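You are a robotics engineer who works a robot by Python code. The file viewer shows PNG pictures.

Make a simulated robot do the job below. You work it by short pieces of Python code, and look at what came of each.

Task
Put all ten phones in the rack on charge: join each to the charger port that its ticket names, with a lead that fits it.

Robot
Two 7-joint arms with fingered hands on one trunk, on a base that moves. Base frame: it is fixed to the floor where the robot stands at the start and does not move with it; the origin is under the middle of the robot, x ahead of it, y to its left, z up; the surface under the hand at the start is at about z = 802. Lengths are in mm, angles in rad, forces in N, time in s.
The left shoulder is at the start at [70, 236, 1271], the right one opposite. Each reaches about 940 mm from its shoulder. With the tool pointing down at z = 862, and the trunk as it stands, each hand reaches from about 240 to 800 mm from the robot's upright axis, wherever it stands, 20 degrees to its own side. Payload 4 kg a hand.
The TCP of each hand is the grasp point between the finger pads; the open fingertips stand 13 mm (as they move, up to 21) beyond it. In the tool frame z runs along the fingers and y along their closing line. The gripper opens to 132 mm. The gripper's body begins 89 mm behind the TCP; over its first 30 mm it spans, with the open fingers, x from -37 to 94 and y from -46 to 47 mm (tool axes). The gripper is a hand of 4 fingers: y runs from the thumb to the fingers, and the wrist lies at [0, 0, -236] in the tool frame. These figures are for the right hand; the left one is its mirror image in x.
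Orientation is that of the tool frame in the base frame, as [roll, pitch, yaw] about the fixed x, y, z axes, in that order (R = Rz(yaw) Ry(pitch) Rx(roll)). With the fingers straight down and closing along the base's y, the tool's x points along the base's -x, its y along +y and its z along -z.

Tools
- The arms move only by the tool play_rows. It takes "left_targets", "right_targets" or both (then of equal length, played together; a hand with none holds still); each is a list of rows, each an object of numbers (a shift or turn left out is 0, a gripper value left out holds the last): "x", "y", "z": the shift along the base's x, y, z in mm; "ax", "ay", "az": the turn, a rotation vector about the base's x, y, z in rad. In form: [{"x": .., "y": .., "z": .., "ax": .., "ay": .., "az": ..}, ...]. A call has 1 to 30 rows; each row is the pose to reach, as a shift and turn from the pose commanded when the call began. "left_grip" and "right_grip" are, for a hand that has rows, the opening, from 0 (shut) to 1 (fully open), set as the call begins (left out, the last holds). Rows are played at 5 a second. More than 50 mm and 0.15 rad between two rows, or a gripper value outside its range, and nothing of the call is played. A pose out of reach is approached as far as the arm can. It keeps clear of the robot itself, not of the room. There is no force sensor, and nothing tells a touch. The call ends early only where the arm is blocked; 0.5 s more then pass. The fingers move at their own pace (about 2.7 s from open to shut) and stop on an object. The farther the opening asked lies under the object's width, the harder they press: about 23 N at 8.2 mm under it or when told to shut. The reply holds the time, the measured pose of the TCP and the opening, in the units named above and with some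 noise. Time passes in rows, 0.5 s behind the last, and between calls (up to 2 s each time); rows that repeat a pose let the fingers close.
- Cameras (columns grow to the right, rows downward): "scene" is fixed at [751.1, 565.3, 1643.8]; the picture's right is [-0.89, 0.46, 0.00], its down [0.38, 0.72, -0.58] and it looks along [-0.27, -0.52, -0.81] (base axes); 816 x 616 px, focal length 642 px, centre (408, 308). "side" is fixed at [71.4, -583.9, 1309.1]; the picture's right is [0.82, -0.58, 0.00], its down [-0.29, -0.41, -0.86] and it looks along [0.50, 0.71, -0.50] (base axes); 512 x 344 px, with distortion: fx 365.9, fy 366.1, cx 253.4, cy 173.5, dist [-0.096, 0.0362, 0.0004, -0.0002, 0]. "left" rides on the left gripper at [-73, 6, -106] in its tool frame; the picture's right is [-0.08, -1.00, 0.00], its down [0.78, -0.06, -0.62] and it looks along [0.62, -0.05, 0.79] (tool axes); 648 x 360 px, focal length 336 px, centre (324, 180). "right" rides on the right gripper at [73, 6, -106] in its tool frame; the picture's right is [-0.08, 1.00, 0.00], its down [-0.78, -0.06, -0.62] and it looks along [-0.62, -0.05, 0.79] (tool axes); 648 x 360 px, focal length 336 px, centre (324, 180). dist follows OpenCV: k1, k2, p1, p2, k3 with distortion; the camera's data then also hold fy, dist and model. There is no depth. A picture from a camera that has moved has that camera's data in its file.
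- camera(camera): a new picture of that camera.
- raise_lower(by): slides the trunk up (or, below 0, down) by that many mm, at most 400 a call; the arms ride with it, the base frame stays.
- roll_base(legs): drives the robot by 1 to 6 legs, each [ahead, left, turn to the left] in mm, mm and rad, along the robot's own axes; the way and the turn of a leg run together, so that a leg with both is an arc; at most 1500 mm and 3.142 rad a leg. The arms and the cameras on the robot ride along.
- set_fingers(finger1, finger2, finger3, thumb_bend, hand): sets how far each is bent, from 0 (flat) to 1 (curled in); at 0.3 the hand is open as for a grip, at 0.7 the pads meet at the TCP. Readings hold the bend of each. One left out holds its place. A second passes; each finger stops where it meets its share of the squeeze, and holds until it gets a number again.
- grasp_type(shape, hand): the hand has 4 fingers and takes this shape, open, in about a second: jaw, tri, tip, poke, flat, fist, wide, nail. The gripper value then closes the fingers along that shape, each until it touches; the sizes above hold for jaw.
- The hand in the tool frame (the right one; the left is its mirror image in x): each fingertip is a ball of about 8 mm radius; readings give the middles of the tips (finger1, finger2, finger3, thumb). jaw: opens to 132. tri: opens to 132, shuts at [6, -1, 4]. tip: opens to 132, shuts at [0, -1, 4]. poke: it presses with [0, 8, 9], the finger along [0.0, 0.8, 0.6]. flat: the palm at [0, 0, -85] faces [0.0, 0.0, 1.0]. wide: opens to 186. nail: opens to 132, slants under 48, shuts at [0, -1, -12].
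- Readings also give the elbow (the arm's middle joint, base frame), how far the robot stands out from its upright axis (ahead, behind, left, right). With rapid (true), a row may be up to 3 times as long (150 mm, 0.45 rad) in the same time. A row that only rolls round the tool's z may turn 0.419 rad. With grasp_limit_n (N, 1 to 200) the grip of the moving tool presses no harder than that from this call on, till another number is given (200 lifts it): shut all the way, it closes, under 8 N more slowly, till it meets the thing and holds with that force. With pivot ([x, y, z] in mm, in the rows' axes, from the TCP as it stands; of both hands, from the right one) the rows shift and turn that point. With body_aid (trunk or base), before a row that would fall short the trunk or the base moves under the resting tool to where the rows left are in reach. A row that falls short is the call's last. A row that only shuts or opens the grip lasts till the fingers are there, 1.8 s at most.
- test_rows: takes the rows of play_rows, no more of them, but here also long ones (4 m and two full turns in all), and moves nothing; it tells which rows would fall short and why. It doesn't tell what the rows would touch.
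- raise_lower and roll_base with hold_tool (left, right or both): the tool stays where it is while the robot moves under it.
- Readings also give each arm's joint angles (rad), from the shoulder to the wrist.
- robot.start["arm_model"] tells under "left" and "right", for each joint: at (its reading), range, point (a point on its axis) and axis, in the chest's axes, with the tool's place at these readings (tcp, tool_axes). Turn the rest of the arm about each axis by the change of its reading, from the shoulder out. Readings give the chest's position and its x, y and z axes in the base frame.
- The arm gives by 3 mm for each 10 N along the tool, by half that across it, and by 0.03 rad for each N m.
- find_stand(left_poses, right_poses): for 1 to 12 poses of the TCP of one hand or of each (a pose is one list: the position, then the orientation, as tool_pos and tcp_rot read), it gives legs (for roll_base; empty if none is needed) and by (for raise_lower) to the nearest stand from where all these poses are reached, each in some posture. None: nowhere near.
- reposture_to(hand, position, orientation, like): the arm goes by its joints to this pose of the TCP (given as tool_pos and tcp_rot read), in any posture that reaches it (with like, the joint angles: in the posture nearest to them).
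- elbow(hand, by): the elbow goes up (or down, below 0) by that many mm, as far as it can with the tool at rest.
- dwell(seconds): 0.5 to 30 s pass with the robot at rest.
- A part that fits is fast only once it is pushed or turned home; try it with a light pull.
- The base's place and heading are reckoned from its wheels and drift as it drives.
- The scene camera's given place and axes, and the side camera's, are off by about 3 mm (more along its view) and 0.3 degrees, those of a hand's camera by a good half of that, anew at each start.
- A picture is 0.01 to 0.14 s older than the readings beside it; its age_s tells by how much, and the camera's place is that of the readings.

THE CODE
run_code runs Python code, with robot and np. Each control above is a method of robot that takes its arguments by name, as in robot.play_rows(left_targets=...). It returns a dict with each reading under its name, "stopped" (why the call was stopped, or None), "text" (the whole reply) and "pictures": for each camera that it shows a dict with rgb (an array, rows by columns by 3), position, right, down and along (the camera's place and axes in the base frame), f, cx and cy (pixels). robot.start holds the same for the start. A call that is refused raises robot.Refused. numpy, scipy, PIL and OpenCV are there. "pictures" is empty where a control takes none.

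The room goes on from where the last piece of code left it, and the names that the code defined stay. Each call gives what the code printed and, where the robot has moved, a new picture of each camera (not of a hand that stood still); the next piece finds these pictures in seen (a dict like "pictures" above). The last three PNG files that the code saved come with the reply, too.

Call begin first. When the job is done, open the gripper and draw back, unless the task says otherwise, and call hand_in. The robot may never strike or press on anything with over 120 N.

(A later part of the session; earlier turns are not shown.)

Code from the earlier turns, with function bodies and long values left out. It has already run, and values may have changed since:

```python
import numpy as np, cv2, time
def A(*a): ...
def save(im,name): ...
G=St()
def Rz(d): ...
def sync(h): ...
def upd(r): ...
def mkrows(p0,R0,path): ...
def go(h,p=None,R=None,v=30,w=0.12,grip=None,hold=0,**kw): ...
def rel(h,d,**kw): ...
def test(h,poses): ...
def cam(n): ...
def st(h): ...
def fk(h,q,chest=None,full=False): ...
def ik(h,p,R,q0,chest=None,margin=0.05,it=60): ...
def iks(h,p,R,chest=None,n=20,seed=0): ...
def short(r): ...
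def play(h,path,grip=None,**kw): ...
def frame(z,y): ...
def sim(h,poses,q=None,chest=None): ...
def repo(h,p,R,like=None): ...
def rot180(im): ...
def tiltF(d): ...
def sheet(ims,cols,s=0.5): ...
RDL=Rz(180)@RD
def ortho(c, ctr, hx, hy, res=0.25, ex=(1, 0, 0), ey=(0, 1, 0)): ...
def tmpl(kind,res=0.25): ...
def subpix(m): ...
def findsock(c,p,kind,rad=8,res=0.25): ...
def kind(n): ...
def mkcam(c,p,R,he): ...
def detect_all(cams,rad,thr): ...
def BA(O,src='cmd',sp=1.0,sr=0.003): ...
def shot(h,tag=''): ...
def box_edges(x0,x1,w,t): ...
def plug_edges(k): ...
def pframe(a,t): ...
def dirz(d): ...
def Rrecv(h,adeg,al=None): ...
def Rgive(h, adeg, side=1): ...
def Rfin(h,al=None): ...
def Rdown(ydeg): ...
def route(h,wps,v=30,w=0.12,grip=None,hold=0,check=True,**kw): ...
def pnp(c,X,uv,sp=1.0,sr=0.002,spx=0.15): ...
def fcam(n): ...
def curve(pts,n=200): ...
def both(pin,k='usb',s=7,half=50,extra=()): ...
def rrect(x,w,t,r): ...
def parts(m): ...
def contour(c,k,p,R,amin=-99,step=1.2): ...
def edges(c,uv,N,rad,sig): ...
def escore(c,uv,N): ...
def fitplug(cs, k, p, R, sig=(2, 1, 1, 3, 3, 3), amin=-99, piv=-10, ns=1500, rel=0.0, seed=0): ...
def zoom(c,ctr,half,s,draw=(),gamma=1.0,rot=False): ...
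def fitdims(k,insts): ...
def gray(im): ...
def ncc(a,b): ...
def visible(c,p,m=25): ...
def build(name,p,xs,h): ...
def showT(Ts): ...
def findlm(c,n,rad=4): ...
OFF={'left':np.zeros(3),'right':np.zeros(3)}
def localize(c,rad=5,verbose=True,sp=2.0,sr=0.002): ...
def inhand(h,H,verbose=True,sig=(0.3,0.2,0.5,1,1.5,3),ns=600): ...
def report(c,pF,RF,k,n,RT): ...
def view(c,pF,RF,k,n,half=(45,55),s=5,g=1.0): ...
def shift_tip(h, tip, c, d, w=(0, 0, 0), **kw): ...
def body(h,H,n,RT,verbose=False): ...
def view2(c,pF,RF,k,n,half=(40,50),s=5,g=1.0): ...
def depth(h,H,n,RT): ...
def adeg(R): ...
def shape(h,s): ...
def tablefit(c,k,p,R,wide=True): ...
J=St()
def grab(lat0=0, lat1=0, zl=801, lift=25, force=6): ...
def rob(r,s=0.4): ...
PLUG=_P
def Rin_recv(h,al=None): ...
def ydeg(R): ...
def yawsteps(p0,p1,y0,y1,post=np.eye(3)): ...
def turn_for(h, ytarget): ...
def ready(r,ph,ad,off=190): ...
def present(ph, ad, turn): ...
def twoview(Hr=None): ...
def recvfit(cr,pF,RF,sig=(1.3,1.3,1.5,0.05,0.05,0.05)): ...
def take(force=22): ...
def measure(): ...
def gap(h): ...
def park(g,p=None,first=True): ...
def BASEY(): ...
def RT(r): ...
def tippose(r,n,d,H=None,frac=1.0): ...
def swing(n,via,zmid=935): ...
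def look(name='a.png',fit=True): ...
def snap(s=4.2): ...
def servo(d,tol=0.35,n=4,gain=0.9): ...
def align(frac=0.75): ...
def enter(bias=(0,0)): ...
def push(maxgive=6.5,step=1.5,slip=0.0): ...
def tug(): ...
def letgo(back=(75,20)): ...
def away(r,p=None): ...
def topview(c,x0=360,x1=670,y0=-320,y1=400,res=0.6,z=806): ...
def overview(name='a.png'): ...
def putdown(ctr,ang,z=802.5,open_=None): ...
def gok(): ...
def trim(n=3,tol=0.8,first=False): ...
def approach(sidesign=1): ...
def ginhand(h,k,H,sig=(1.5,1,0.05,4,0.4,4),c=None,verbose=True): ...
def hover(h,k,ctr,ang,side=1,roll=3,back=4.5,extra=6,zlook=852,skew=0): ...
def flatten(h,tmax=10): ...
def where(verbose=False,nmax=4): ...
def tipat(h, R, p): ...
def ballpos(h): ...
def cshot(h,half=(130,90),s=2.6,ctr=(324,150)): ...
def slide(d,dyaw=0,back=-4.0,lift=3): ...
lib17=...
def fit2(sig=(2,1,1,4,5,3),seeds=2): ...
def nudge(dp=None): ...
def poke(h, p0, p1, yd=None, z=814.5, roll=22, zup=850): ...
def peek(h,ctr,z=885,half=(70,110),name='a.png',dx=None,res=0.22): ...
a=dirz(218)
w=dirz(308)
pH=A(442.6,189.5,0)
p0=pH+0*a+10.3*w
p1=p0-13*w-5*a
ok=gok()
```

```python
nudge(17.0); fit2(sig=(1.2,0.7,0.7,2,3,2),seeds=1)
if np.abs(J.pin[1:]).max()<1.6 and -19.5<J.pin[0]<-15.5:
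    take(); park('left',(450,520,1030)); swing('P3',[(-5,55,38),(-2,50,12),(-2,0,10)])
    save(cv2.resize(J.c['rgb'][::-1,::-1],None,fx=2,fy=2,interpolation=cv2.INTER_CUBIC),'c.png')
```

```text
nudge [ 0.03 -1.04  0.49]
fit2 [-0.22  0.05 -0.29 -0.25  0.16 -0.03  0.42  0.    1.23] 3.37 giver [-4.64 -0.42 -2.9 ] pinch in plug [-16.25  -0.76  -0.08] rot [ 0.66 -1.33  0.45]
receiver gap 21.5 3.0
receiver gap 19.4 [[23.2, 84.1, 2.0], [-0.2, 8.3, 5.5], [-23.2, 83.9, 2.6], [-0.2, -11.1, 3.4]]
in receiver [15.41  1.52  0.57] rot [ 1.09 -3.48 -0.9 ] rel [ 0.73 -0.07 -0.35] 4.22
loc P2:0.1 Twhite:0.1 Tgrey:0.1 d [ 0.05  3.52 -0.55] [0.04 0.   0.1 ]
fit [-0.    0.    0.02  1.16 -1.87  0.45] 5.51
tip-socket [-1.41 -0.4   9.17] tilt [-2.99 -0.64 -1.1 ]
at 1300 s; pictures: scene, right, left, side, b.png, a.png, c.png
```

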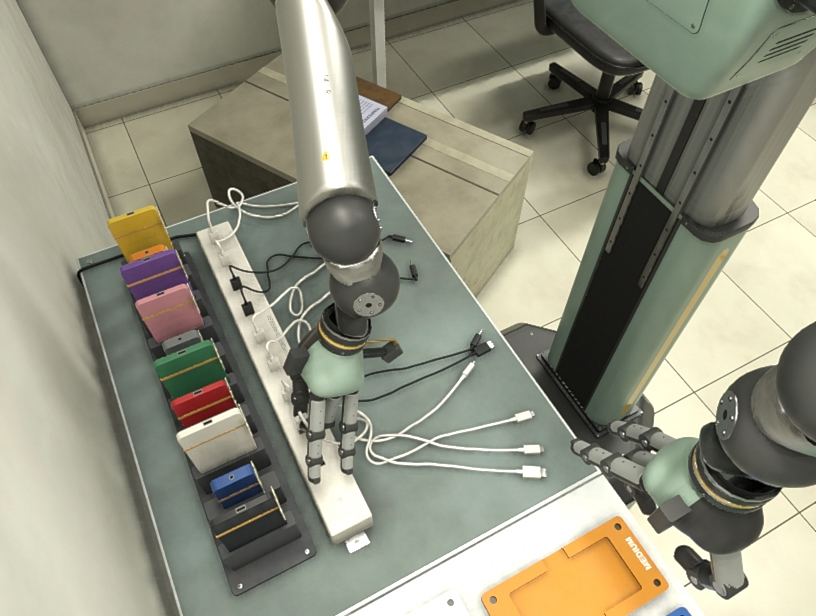

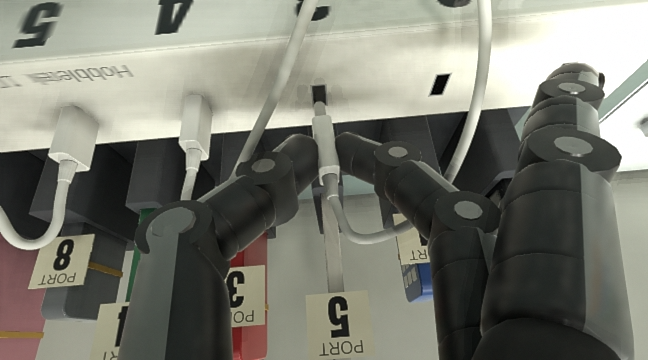

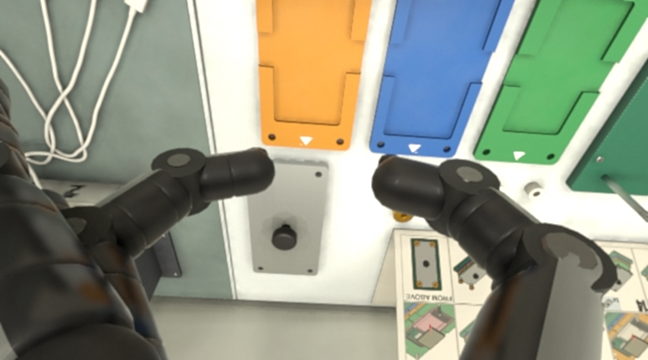

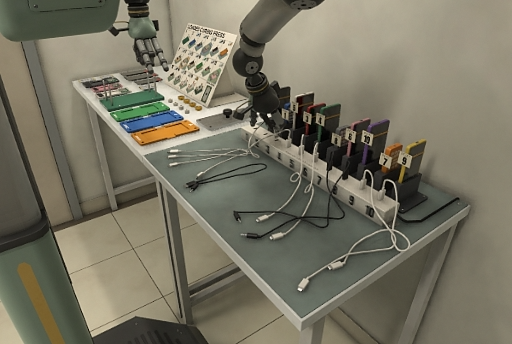

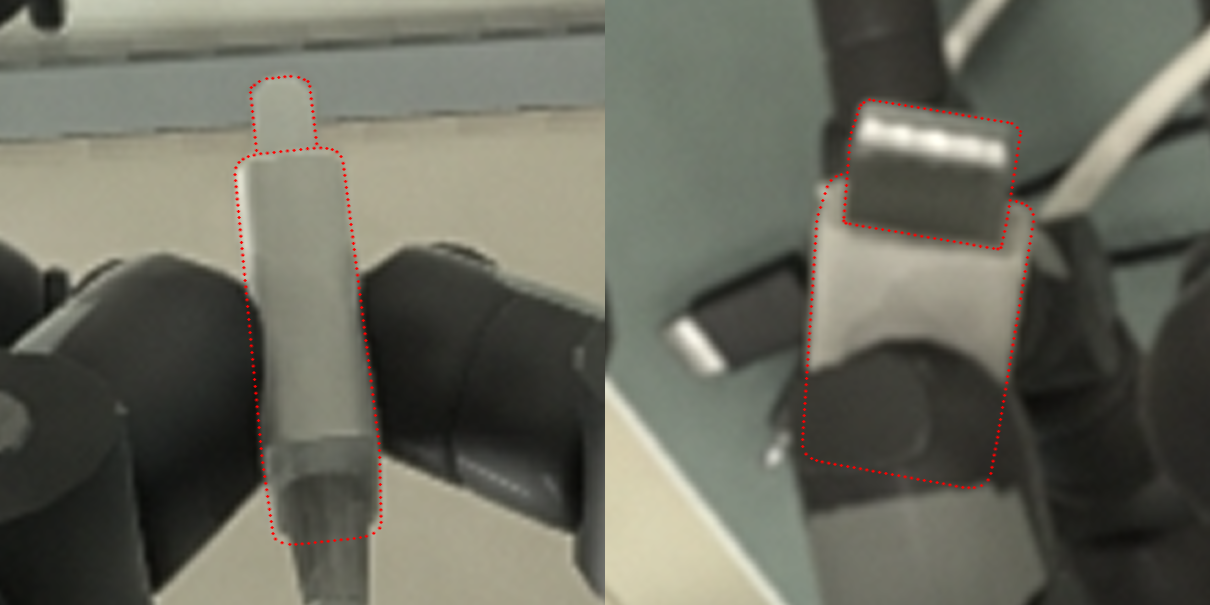

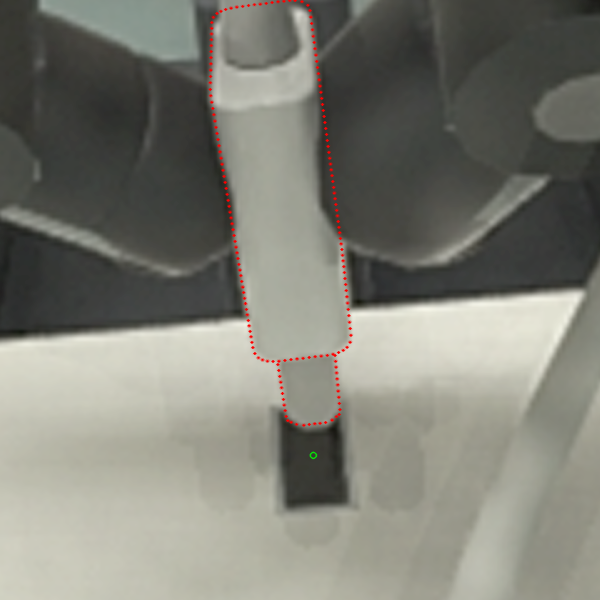

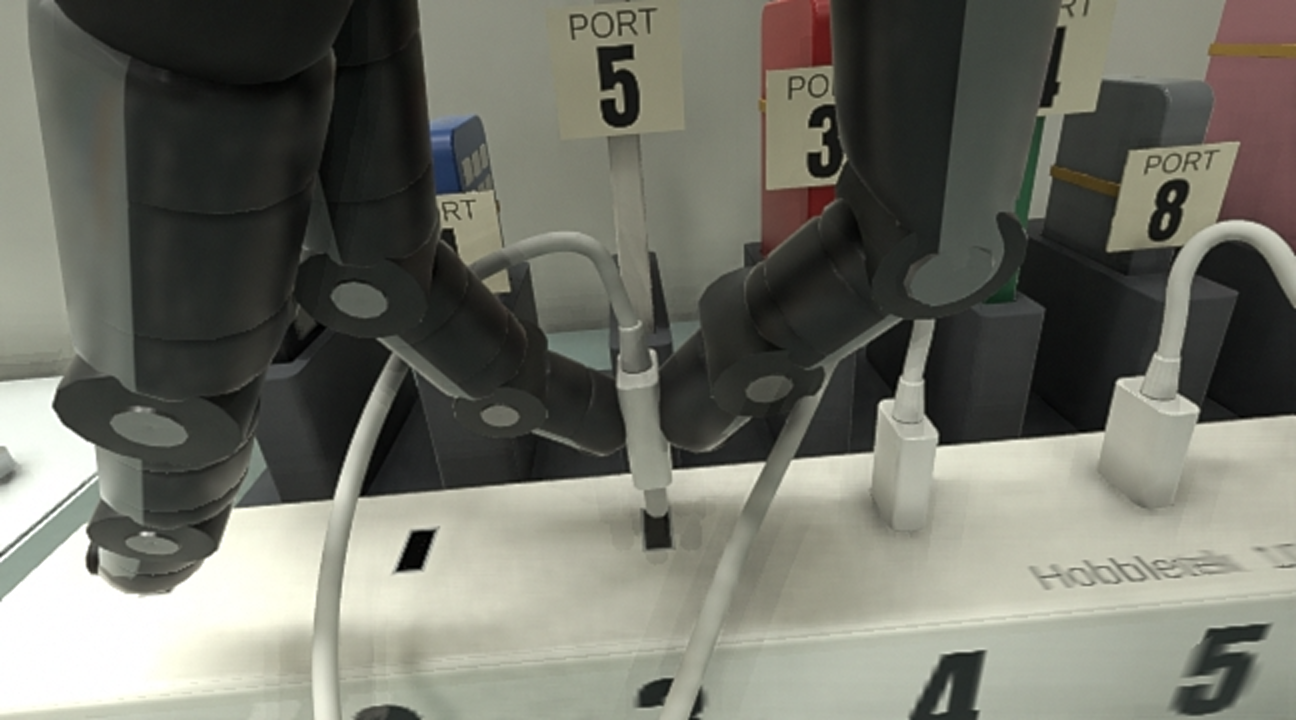

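```python
print(G.last['right_bend'],G.last['right_fingertips']); flatten('right',15); print(G.last['right_bend'],G.last['right_fingertips'])
look(None); align(); enter()
```

```text
[0.19, 0.7, 0.19, 0.68] [[23.2, 84.1, 2.0], [-0.2, 8.3, 5.5], [-23.2, 83.9, 2.6], [-0.2, -11.1, 3.4]]
[0.19, 0.7, 0.19, 0.68] [[23.2, 84.1, 2.0], [-0.2, 8.3, 5.5], [-23.2, 83.9, 2.6], [-0.2, -11.1, 3.4]]
loc P2:0.1 Twhite:0.1 Tgrey:0.1 d [ 0.11  3.55 -0.61] [0.04 0.   0.1 ]
fit [-0.    0.   -0.02  0.52 -1.86  0.44] 5.52
tip-socket [-1.44 -0.34  9.12] tilt [-2.99 -0.63 -0.46]
loc P2:0.3 D4:0.4 Tgrey:0.2 d [ 0.33  2.73 -0.72] [0.07 0.01 0.06]
fit [-0.    0.   -0.04 -0.49 -0.    0.31] 5.28
tip-socket [-3.23 -0.68  4.03] tilt [-1.52 -0.24  0.37]
at [-1.98 -0.2   1.45] lag [ 0.92  2.11 -0.81] n 3
at [ 0.2   0.01 -0.41] lag [-0.25  2.28 -1.27] n 3
in  [ 0.75  0.14 -0.71] give [-0.74  0.32  1.23]
at 1323 s; pictures: scene, right, side, a.png
```

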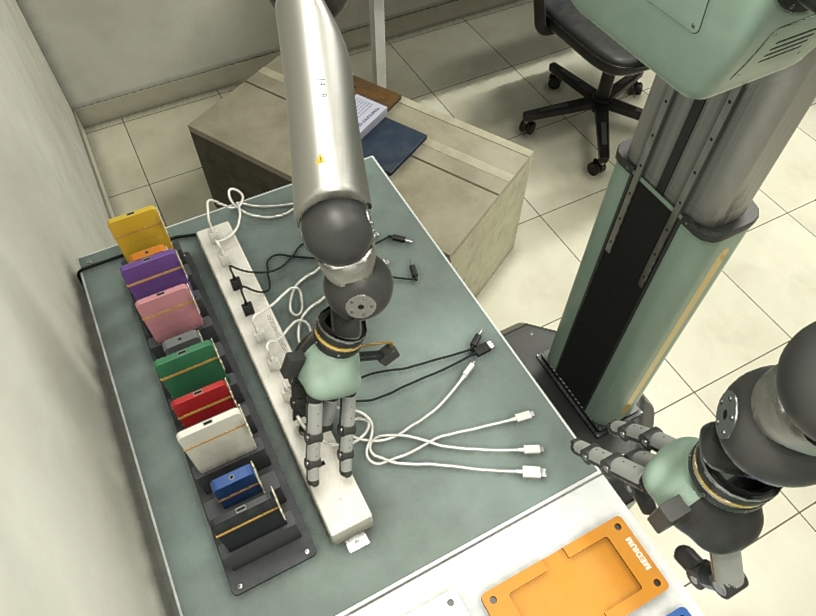

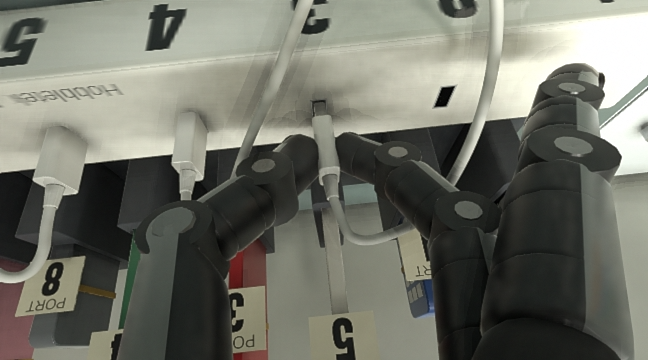

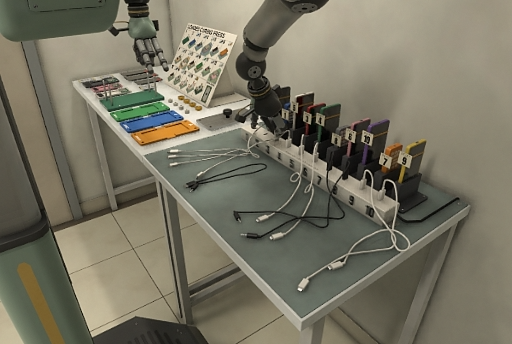

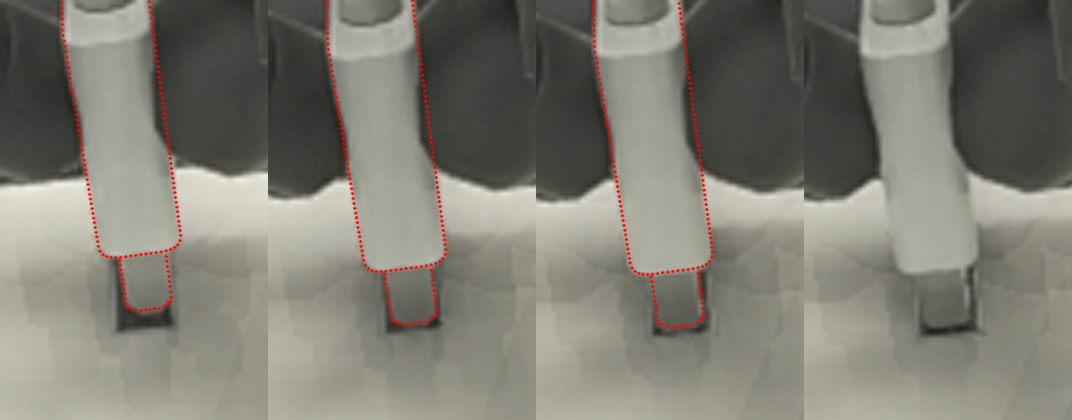

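```python
rel('right',(0,0,4),v=2,hold=1)
for v in (0.1,0.02,0.0):
    r=upd(robot.set_fingers(hand='right',finger1=v,finger3=v)); print(v,r['right_bend'],r['right_fingertips'],r['right_shape'])
upd(robot.dwell(seconds=2)); print(G.last['right_bend']); print(r['text'][:300])
```

```text
0.1 [0.19, 0.7, 0.19, 0.68] [[23.2, 84.1, 2.0], [-0.2, 8.3, 5.5], [-23.2, 83.9, 2.6], [-0.2, -11.1, 3.4]] fingers
0.02 [0.19, 0.7, 0.19, 0.68] [[23.2, 84.1, 2.0], [-0.2, 8.3, 5.5], [-23.2, 83.9, 2.6], [-0.2, -11.1, 3.4]] fingers
0.0 [0.19, 0.7, 0.19, 0.68] [[23.2, 84.1, 2.0], [-0.2, 8.3, 5.5], [-23.2, 83.9, 2.6], [-0.2, -11.1, 3.4]] fingers
[0.19, 0.7, 0.19, 0.68]
t: 1326.4
left_tool_pos: [450.9, 518.7, 1028.7]
left_tcp_rot: [3.14, -0.004, 0.0]
left_width: 32.2
left_shape: nail
left_bend: [0.02, 0.65, 0.0, 0.47]
left_fingertips: [[-22.5, 102.0, -12.1], [0.6, 24.4, -11.3], [24.1, 102.2, -11.9], [-0.3, -27.2, -12.2]]
left_joint angles: [1.904, 1.548, -2.15, 2.2
at 1328 s; pictures: scene, side
```

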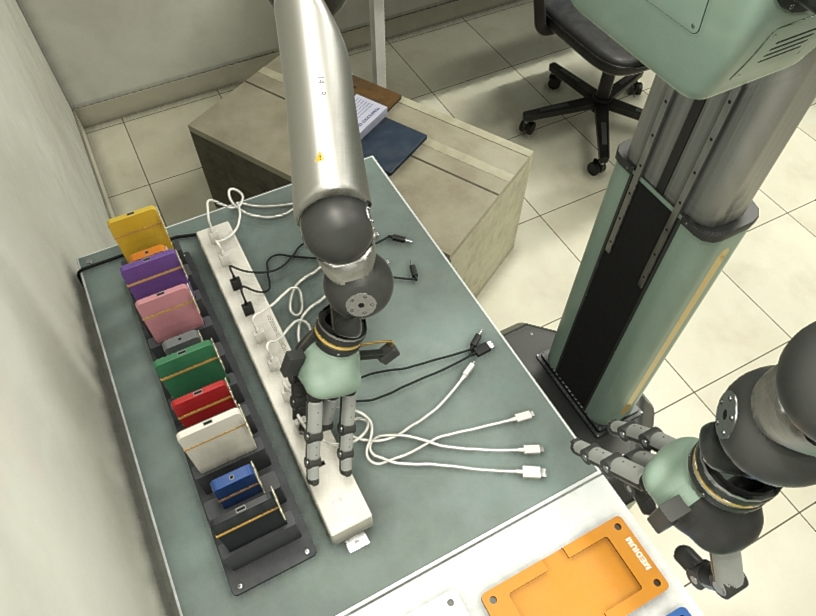

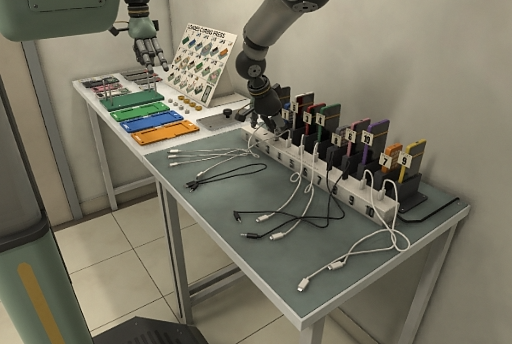

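```python
go('right',hold=1,grasp_limit_n=28); print(G.last['right_bend'],G.last['right_shape'])
for i in range(2):
    r=upd(robot.set_fingers(hand='right',finger1=0,finger3=0)); print(r['right_bend'],r['right_fingertips'],r['right_shape'])
upd(robot.dwell(seconds=2)); print(G.last['right_bend'],G.last['right_fingertips'])
```

```text
[0.19, 0.7, 0.19, 0.68] fingers
[0.19, 0.7, 0.19, 0.68] [[23.2, 84.1, 2.0], [-0.2, 8.3, 5.5], [-23.2, 83.9, 2.6], [-0.2, -11.1, 3.4]] fingers
[0.19, 0.7, 0.19, 0.68] [[23.2, 84.1, 2.0], [-0.2, 8.3, 5.5], [-23.2, 83.9, 2.6], [-0.2, -11.1, 3.4]] fingers
[0.19, 0.7, 0.19, 0.68] [[23.2, 84.1, 2.0], [-0.2, 8.3, 5.5], [-23.2, 83.9, 2.6], [-0.2, -11.1, 3.4]]
at 1333 s; pictures: scene, side
```

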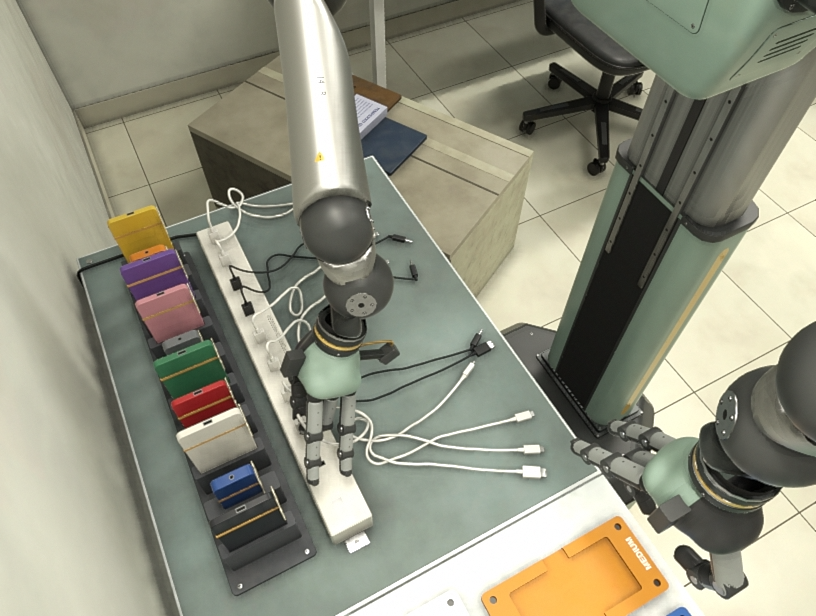

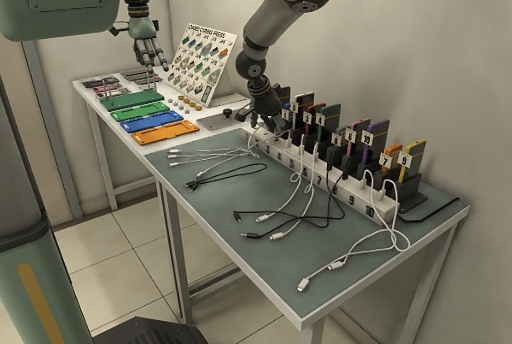

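```python
def idleclear(r,n):
    p,R=tippose(r,n,(0,0,-PLUG[J.k]['tl']),frac=0.75); return [ (p+OFF[r]+R@A(f)).round(1).tolist() for f in G.last[r+'_fingertips']]
print(idleclear('right','P3'))
go('right',grip=0,hold=3,grasp_limit_n=22); print(G.last['right_bend'],G.last['right_shape'],G.last['right_fingertips'])
r=upd(robot.set_fingers(hand='right',finger1=0,finger3=0)); print(r['right_bend'],r['right_fingertips'],r['right_shape'])
upd(robot.dwell(seconds=2)); print(G.last['right_bend'],G.last['right_fingertips']); print(idleclear('right','P3'))
```

```text
[[671.8, 265.7, 857.1], [695.9, 190.0, 858.6], [714.1, 264.9, 876.2], [695.4, 170.5, 859.1]]
[0.23, 0.7, 0.23, 0.68] tip [[22.9, 80.6, 3.2], [-0.3, 8.3, 5.7], [-22.9, 80.8, 1.8], [-0.2, -11.1, 3.4]]
[0.0, 0.7, 0.0, 0.68] [[22.7, 102.7, -14.1], [-0.3, 8.3, 5.7], [-23.0, 102.8, -12.6], [-0.2, -11.1, 3.4]] fingers
[0.0, 0.7, 0.0, 0.68] [[23.1, 103.9, -12.8], [-0.3, 8.3, 5.7], [-23.5, 103.6, -13.0], [-0.2, -11.1, 3.4]]
[[665.3, 284.3, 871.9], [696.1, 190.0, 858.4], [707.4, 283.4, 891.8], [695.4, 170.5, 859.1]]
at 1337 s; pictures: scene, right, side
```

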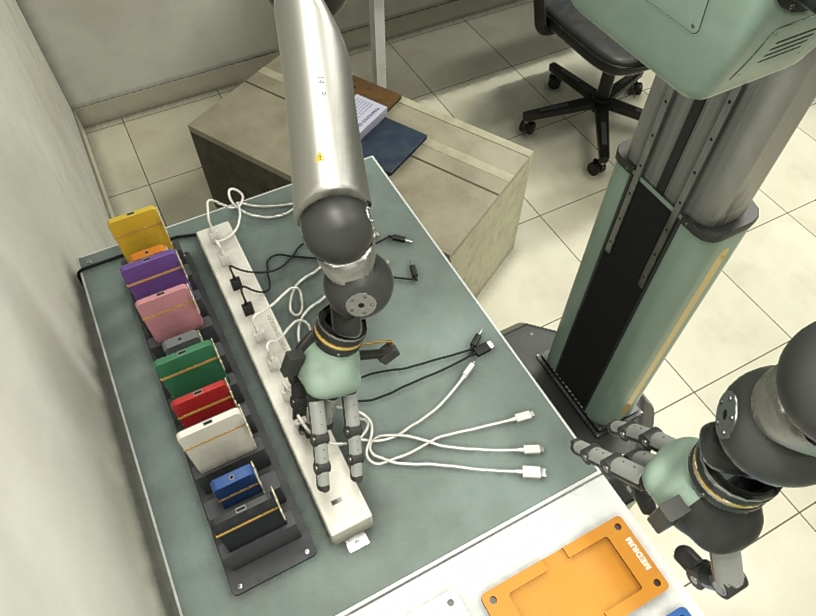

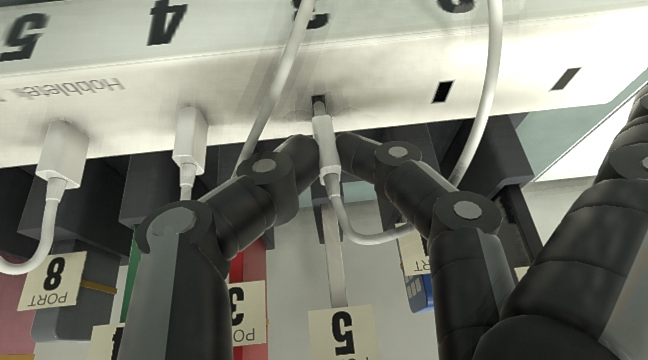

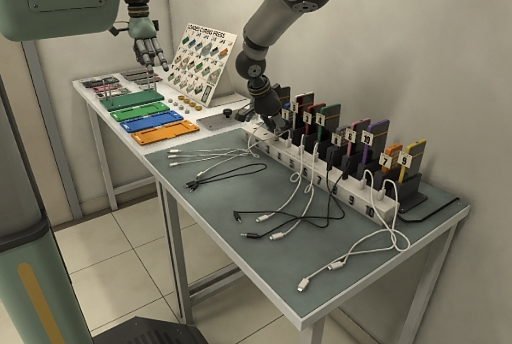

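```python
lib17+=r'''
def idlebend(h): return max(G.last[h+'_bend'][0],G.last[h+'_bend'][2])
def unstick(h,force=22):
    for i in range(3):
        if idlebend(h)<0.06: return
        if i: go(h,grip=0,hold=3,grasp_limit_n=force)
        upd(robot.set_fingers(hand=h,finger1=0,finger3=0))
    print('idle bend',G.last[h+'_bend'])
'''
exec(lib17); open('lib17.py','w').write(lib17)
look(None); J.H=J.Hn; where(); J.ims=[snap()]; enter(bias=(-0.6,0))
```

```text
loc P1:0.0 P2:0.0 Tgrey:0.0 d [ 0.06  2.58 -1.19] [0.03 0.03 0.04]
fit [-0.    0.   -0.46 -1.1  -1.59 -0.57] 4.99
tip-socket [ 0.47 -0.06  2.28] tilt [-3.15  0.36  1.44]
at [-2.1  -0.18  1.32] lag [ 0.89  1.57 -1.01] n 4
at [-0.4   0.23 -0.19] lag [ 0.12  2.38 -0.45] n 4
in  [ 0.3   0.12 -1.44] give [-0.23  0.82  1.3 ]
at 1341 s; pictures: scene, right, side, a.png
```

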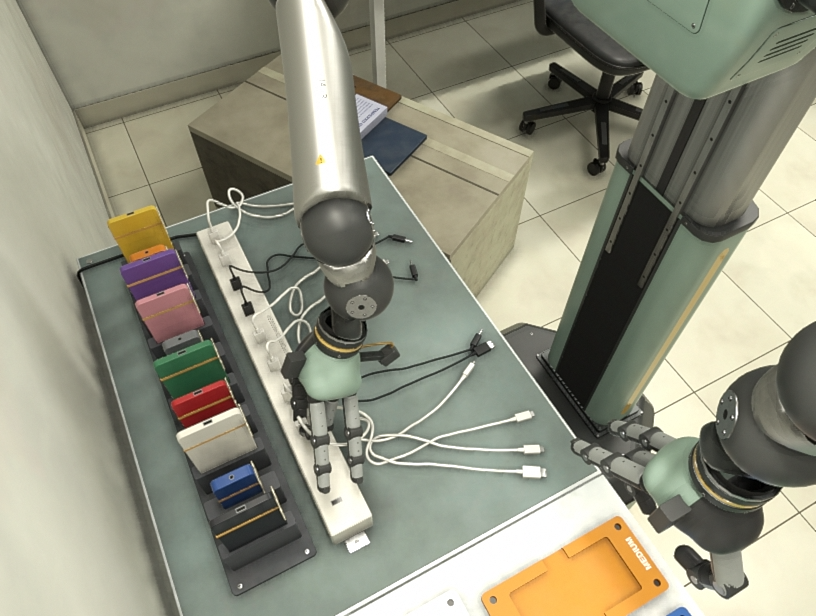

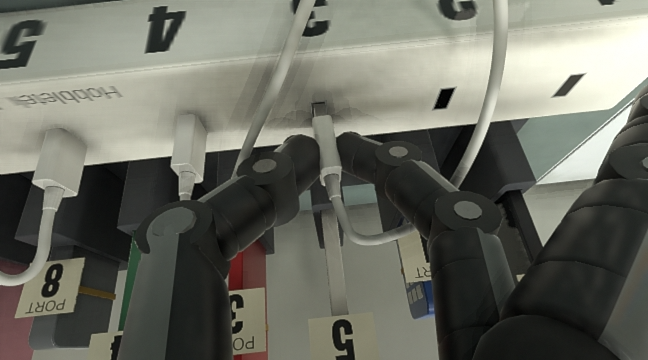

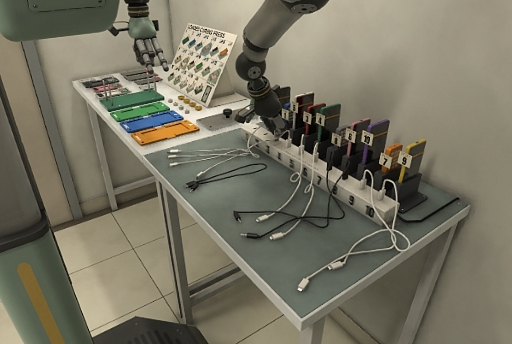

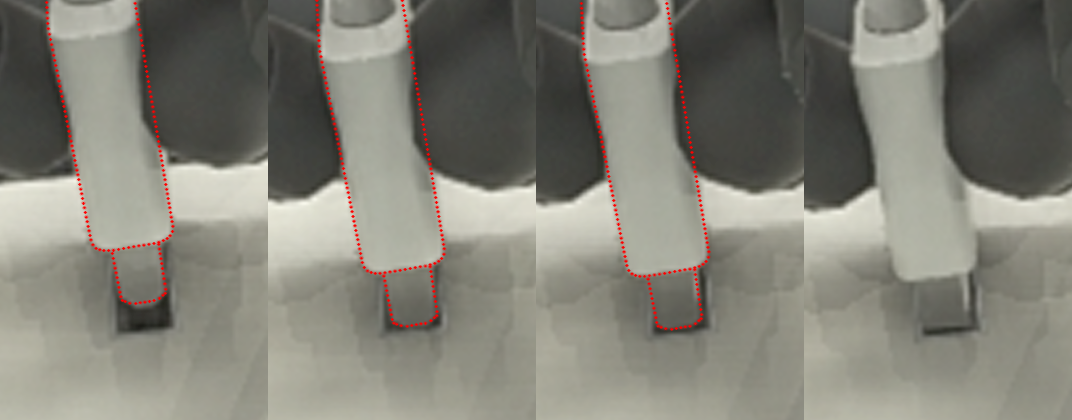

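```python
shift_tip('right',J.tip,J.c,(-0.2,-0.4,0),(1.5,0,2.5),v=1,w=0.01,hold=2); where(); print(J.e,J.lag,J.rr); im0=snap(6)
ok=push(maxgive=9.5); print(ok); save(np.hstack([im0,snap(6)]),'a.png')
if ok and tug()<1.2: letgo(); away('right',(480,-100,1020)); overview()
```

```text
[-0.25 -0.15 -1.68] [0.2  2.53 0.04] [-1.57 -0.09  3.91]
push [-0.15 -0.19 -2.13] give 2.1
push [-0.22 -0.06 -2.88] give 2.9
push [ 0.03  0.12 -3.52] give 3.7
push [ 0.2   0.34 -4.37] give 4.4
push [ 0.05  0.63 -4.79] give 5.4
push [ 0.29  0.86 -5.57] give 6.2
push [ 0.09  0.33 -8.15] give 5.1
push [-0.09  0.24 -9.53] give 5.2
push [-0.26  0.16 -9.74] give 6.5
relaxed [-0.4   0.04 -8.89] give [-0.66  1.63  0.87]
True
tug: rose 0.28 give [-0.78  1.41 -0.85]
at 1363 s; pictures: scene, right, side, b.png, c.png, a.png
```

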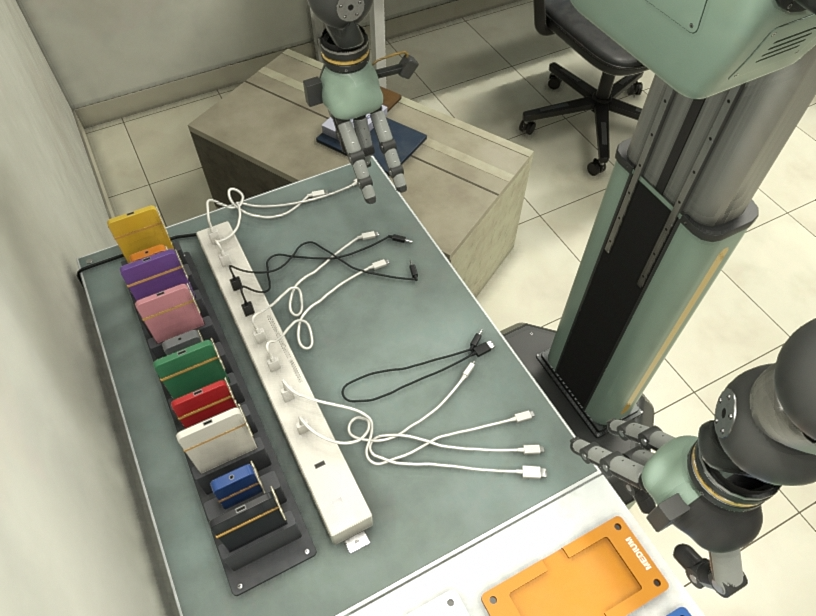

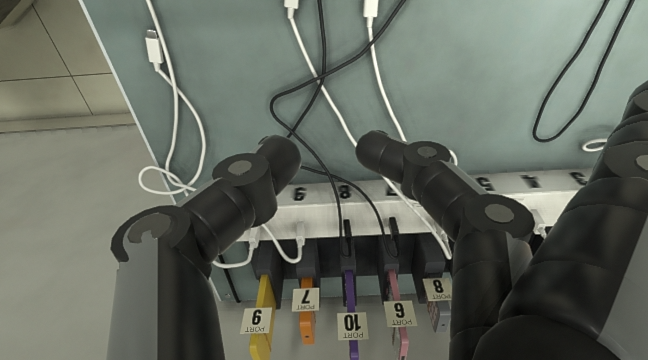

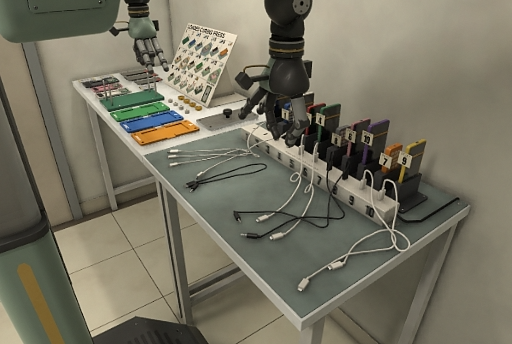

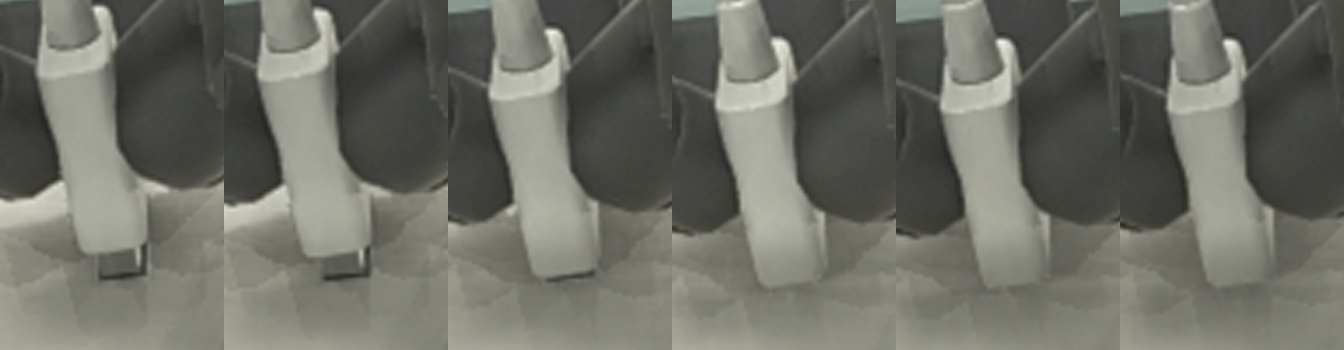

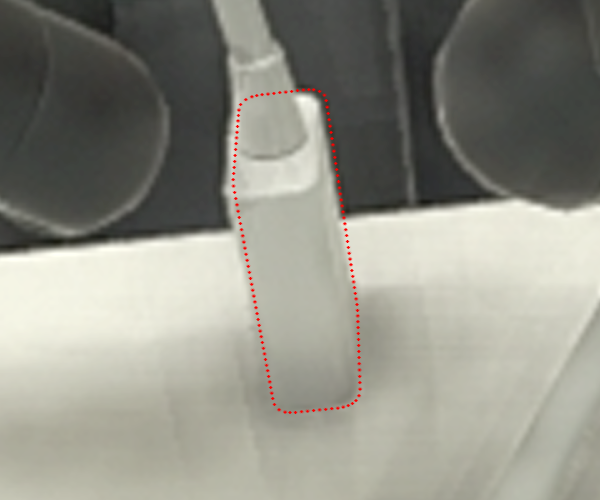

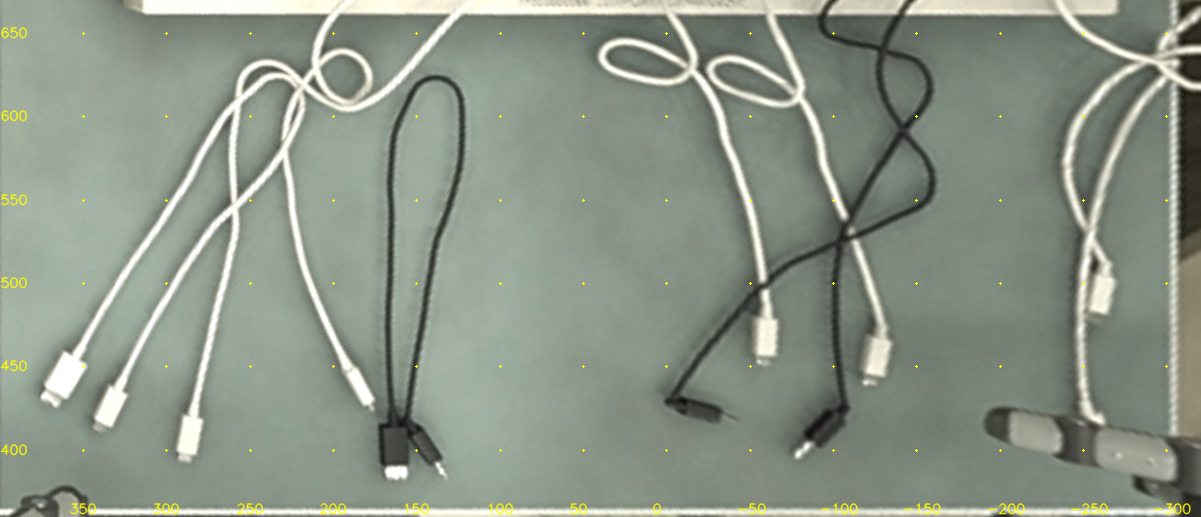

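```python
route('left',[((440,330,930),RDL)],v=30)
poke('left',(413,301),(411,262))
poke('left',(434,345),(422,316),yd=-112)
route('left',[((420,360,885),RDL)],v=15)
hover('left','usb',(441,360),152,side=1,roll=4.5,back=4.5,extra=5)
```

```text
down [411.71 300.08 814.55]
end [410.21 261.78 814.35]
down [434.1  344.09 813.64]
end [422.8  315.48 815.64]
look [435.28 364.62 804.53] 148.7386124414193 6.31
hover [435.66 364.43 804.59] 148.40130257435615 5.8 [-0.43  0.02 -0.    1.41 -0.51 -0.33]
at 1395 s; pictures: scene, left, side, a.png
```

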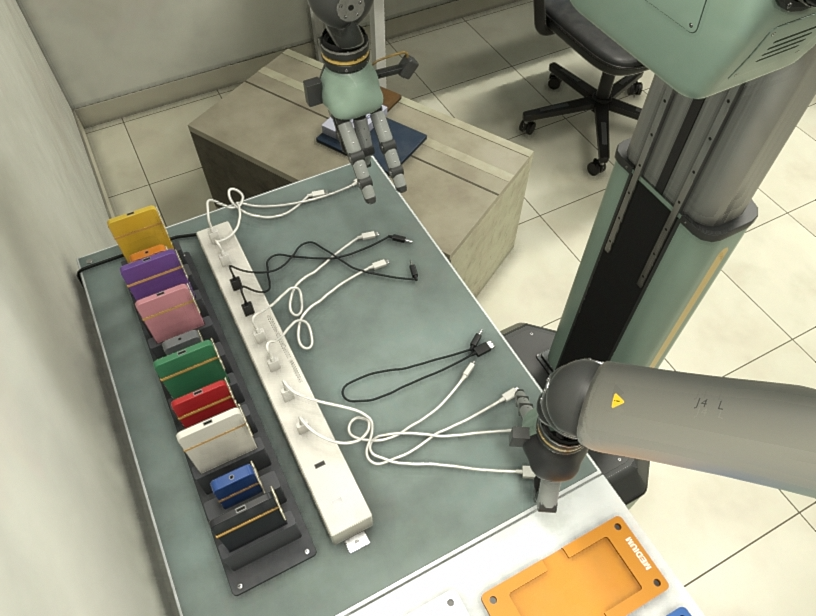

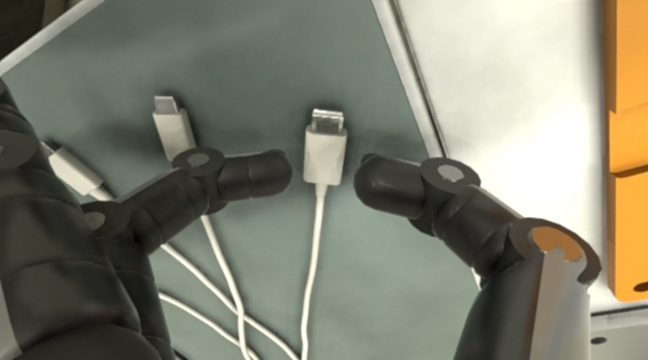

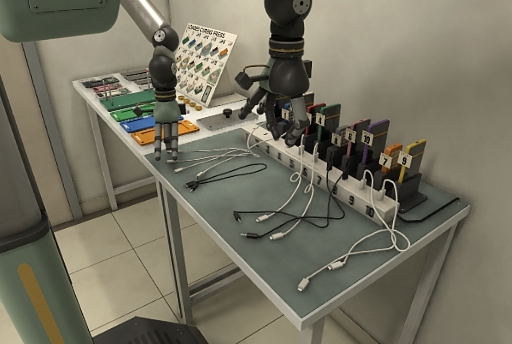

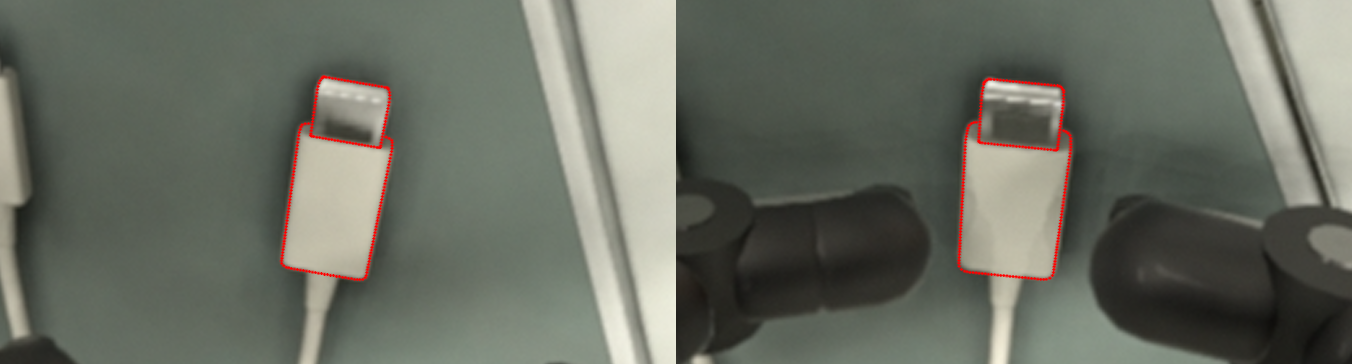

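```python
grab(); ok=gok(); print(ok)
if ok:
    ph=A(505,245,945); ready('right',ph,55); present(ph,55,-1); approach(); fit2()
```

```text
landed z 801.2
closed 13.0 z 800.0
in giver [-3.83 -1.06 -2.08] rot [-2.33 -0.93 -0.39] 4.17 w 10.5
True
in giver [-4.56 -1.56 -2.13] rot [-2.32  0.23  0.05] 3.73 w 10.6
giver [-4.62 -1.58 -2.13] recv offset [ 0.7  -0.59  0.85] 4.09 dp 16.0 to go [14.62 -0.86  0.54]
giver [-5.37 -1.54 -3.35] recv offset [ 1.48 -0.99  0.59] 4.39 dp 16.7 to go [-0.02 -0.17 -0.69]
fit2 [-0.17  0.06 -0.56 -0.22 -1.58 -0.09  0.56 -0.04  1.36] 3.58 giver [-5.2  -1.56 -2.93] pinch in plug [-15.25  -0.34   0.77] rot [-1.13 -1.33  0.32]
at 1426 s; pictures: scene, right, left, side, b.png, a.png
```

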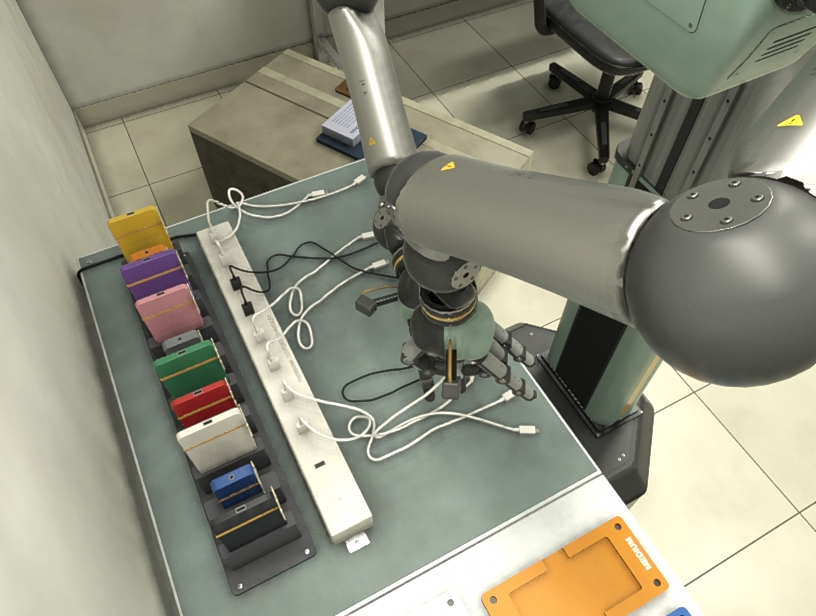

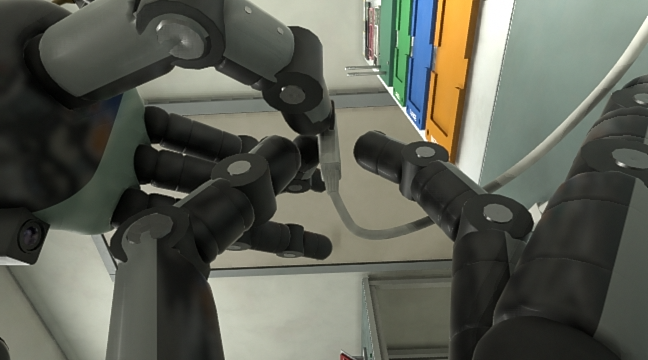

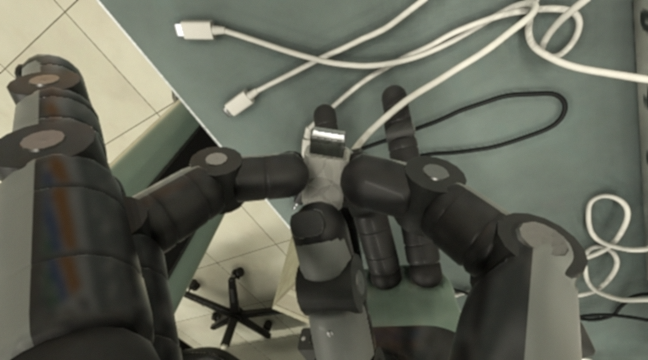

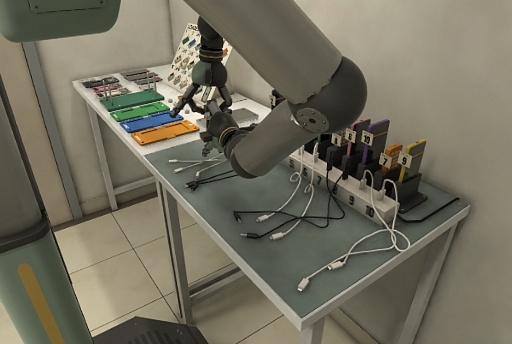

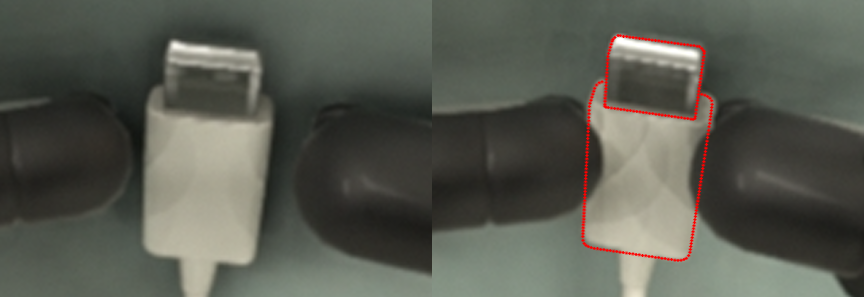

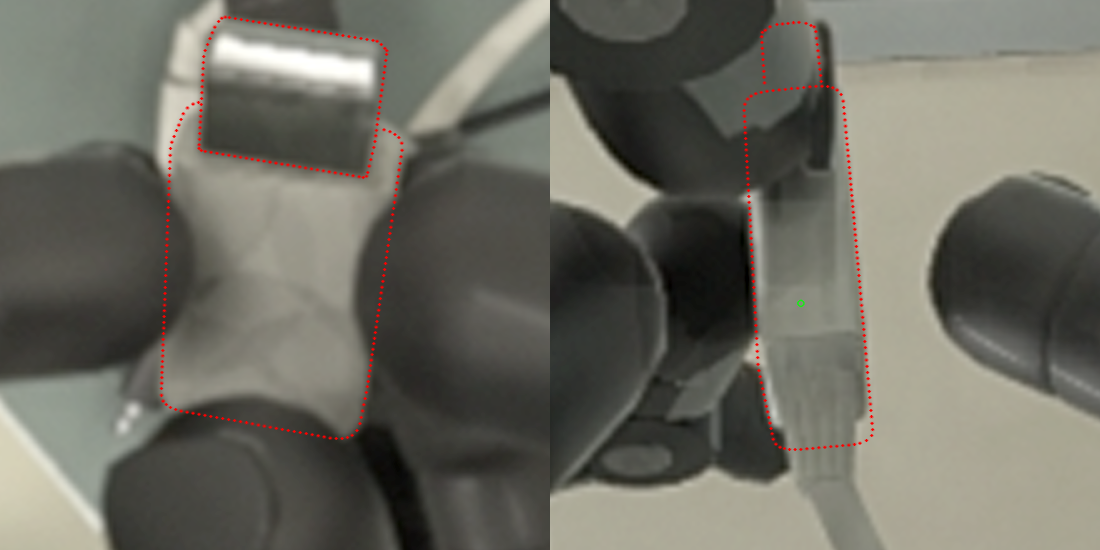

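```python
nudge(16.5); fit2(sig=(1.2,0.7,0.7,2,3,2),seeds=1)
if np.abs(J.pin[1:]).max()<1.6 and -19.5<J.pin[0]<-15.3:
    take(); unstick('right'); park('left',(450,480,1030))
    upd(robot.roll_base(legs=[[0,70,0]])); upd(robot.dwell(seconds=0.5)); sync('left'); sync('right'); print(G.last['robot x, y, heading'],G.last['chest position']); overview()
```

```text
nudge [-1.25  0.34 -0.77]
fit2 [-0.22  0.13 -0.36 -0.14 -0.35  0.01 -0.35  0.25 -0.14] 4.51 giver [-4.99 -1.5  -2.57] pinch in plug [-16.71  -0.1    0.27] rot [-1.27 -1.68  0.33]
receiver gap 19.7 3.8
receiver gap 18.6 [[23.6, 78.1, 2.6], [0.0, 7.6, 4.5], [-22.8, 78.5, 4.3], [0.2, -11.0, 3.2]]
in receiver [17.19 -0.06  0.29] rot [-1.95 -3.96  0.73] rel [-0.15 -0.02  0.6 ] 4.7
[122.0, 170.2, 0.011] [122.8, 171.2, 1408.1]
at 1445 s; pictures: scene, right, left, side, b.png, a.png
```

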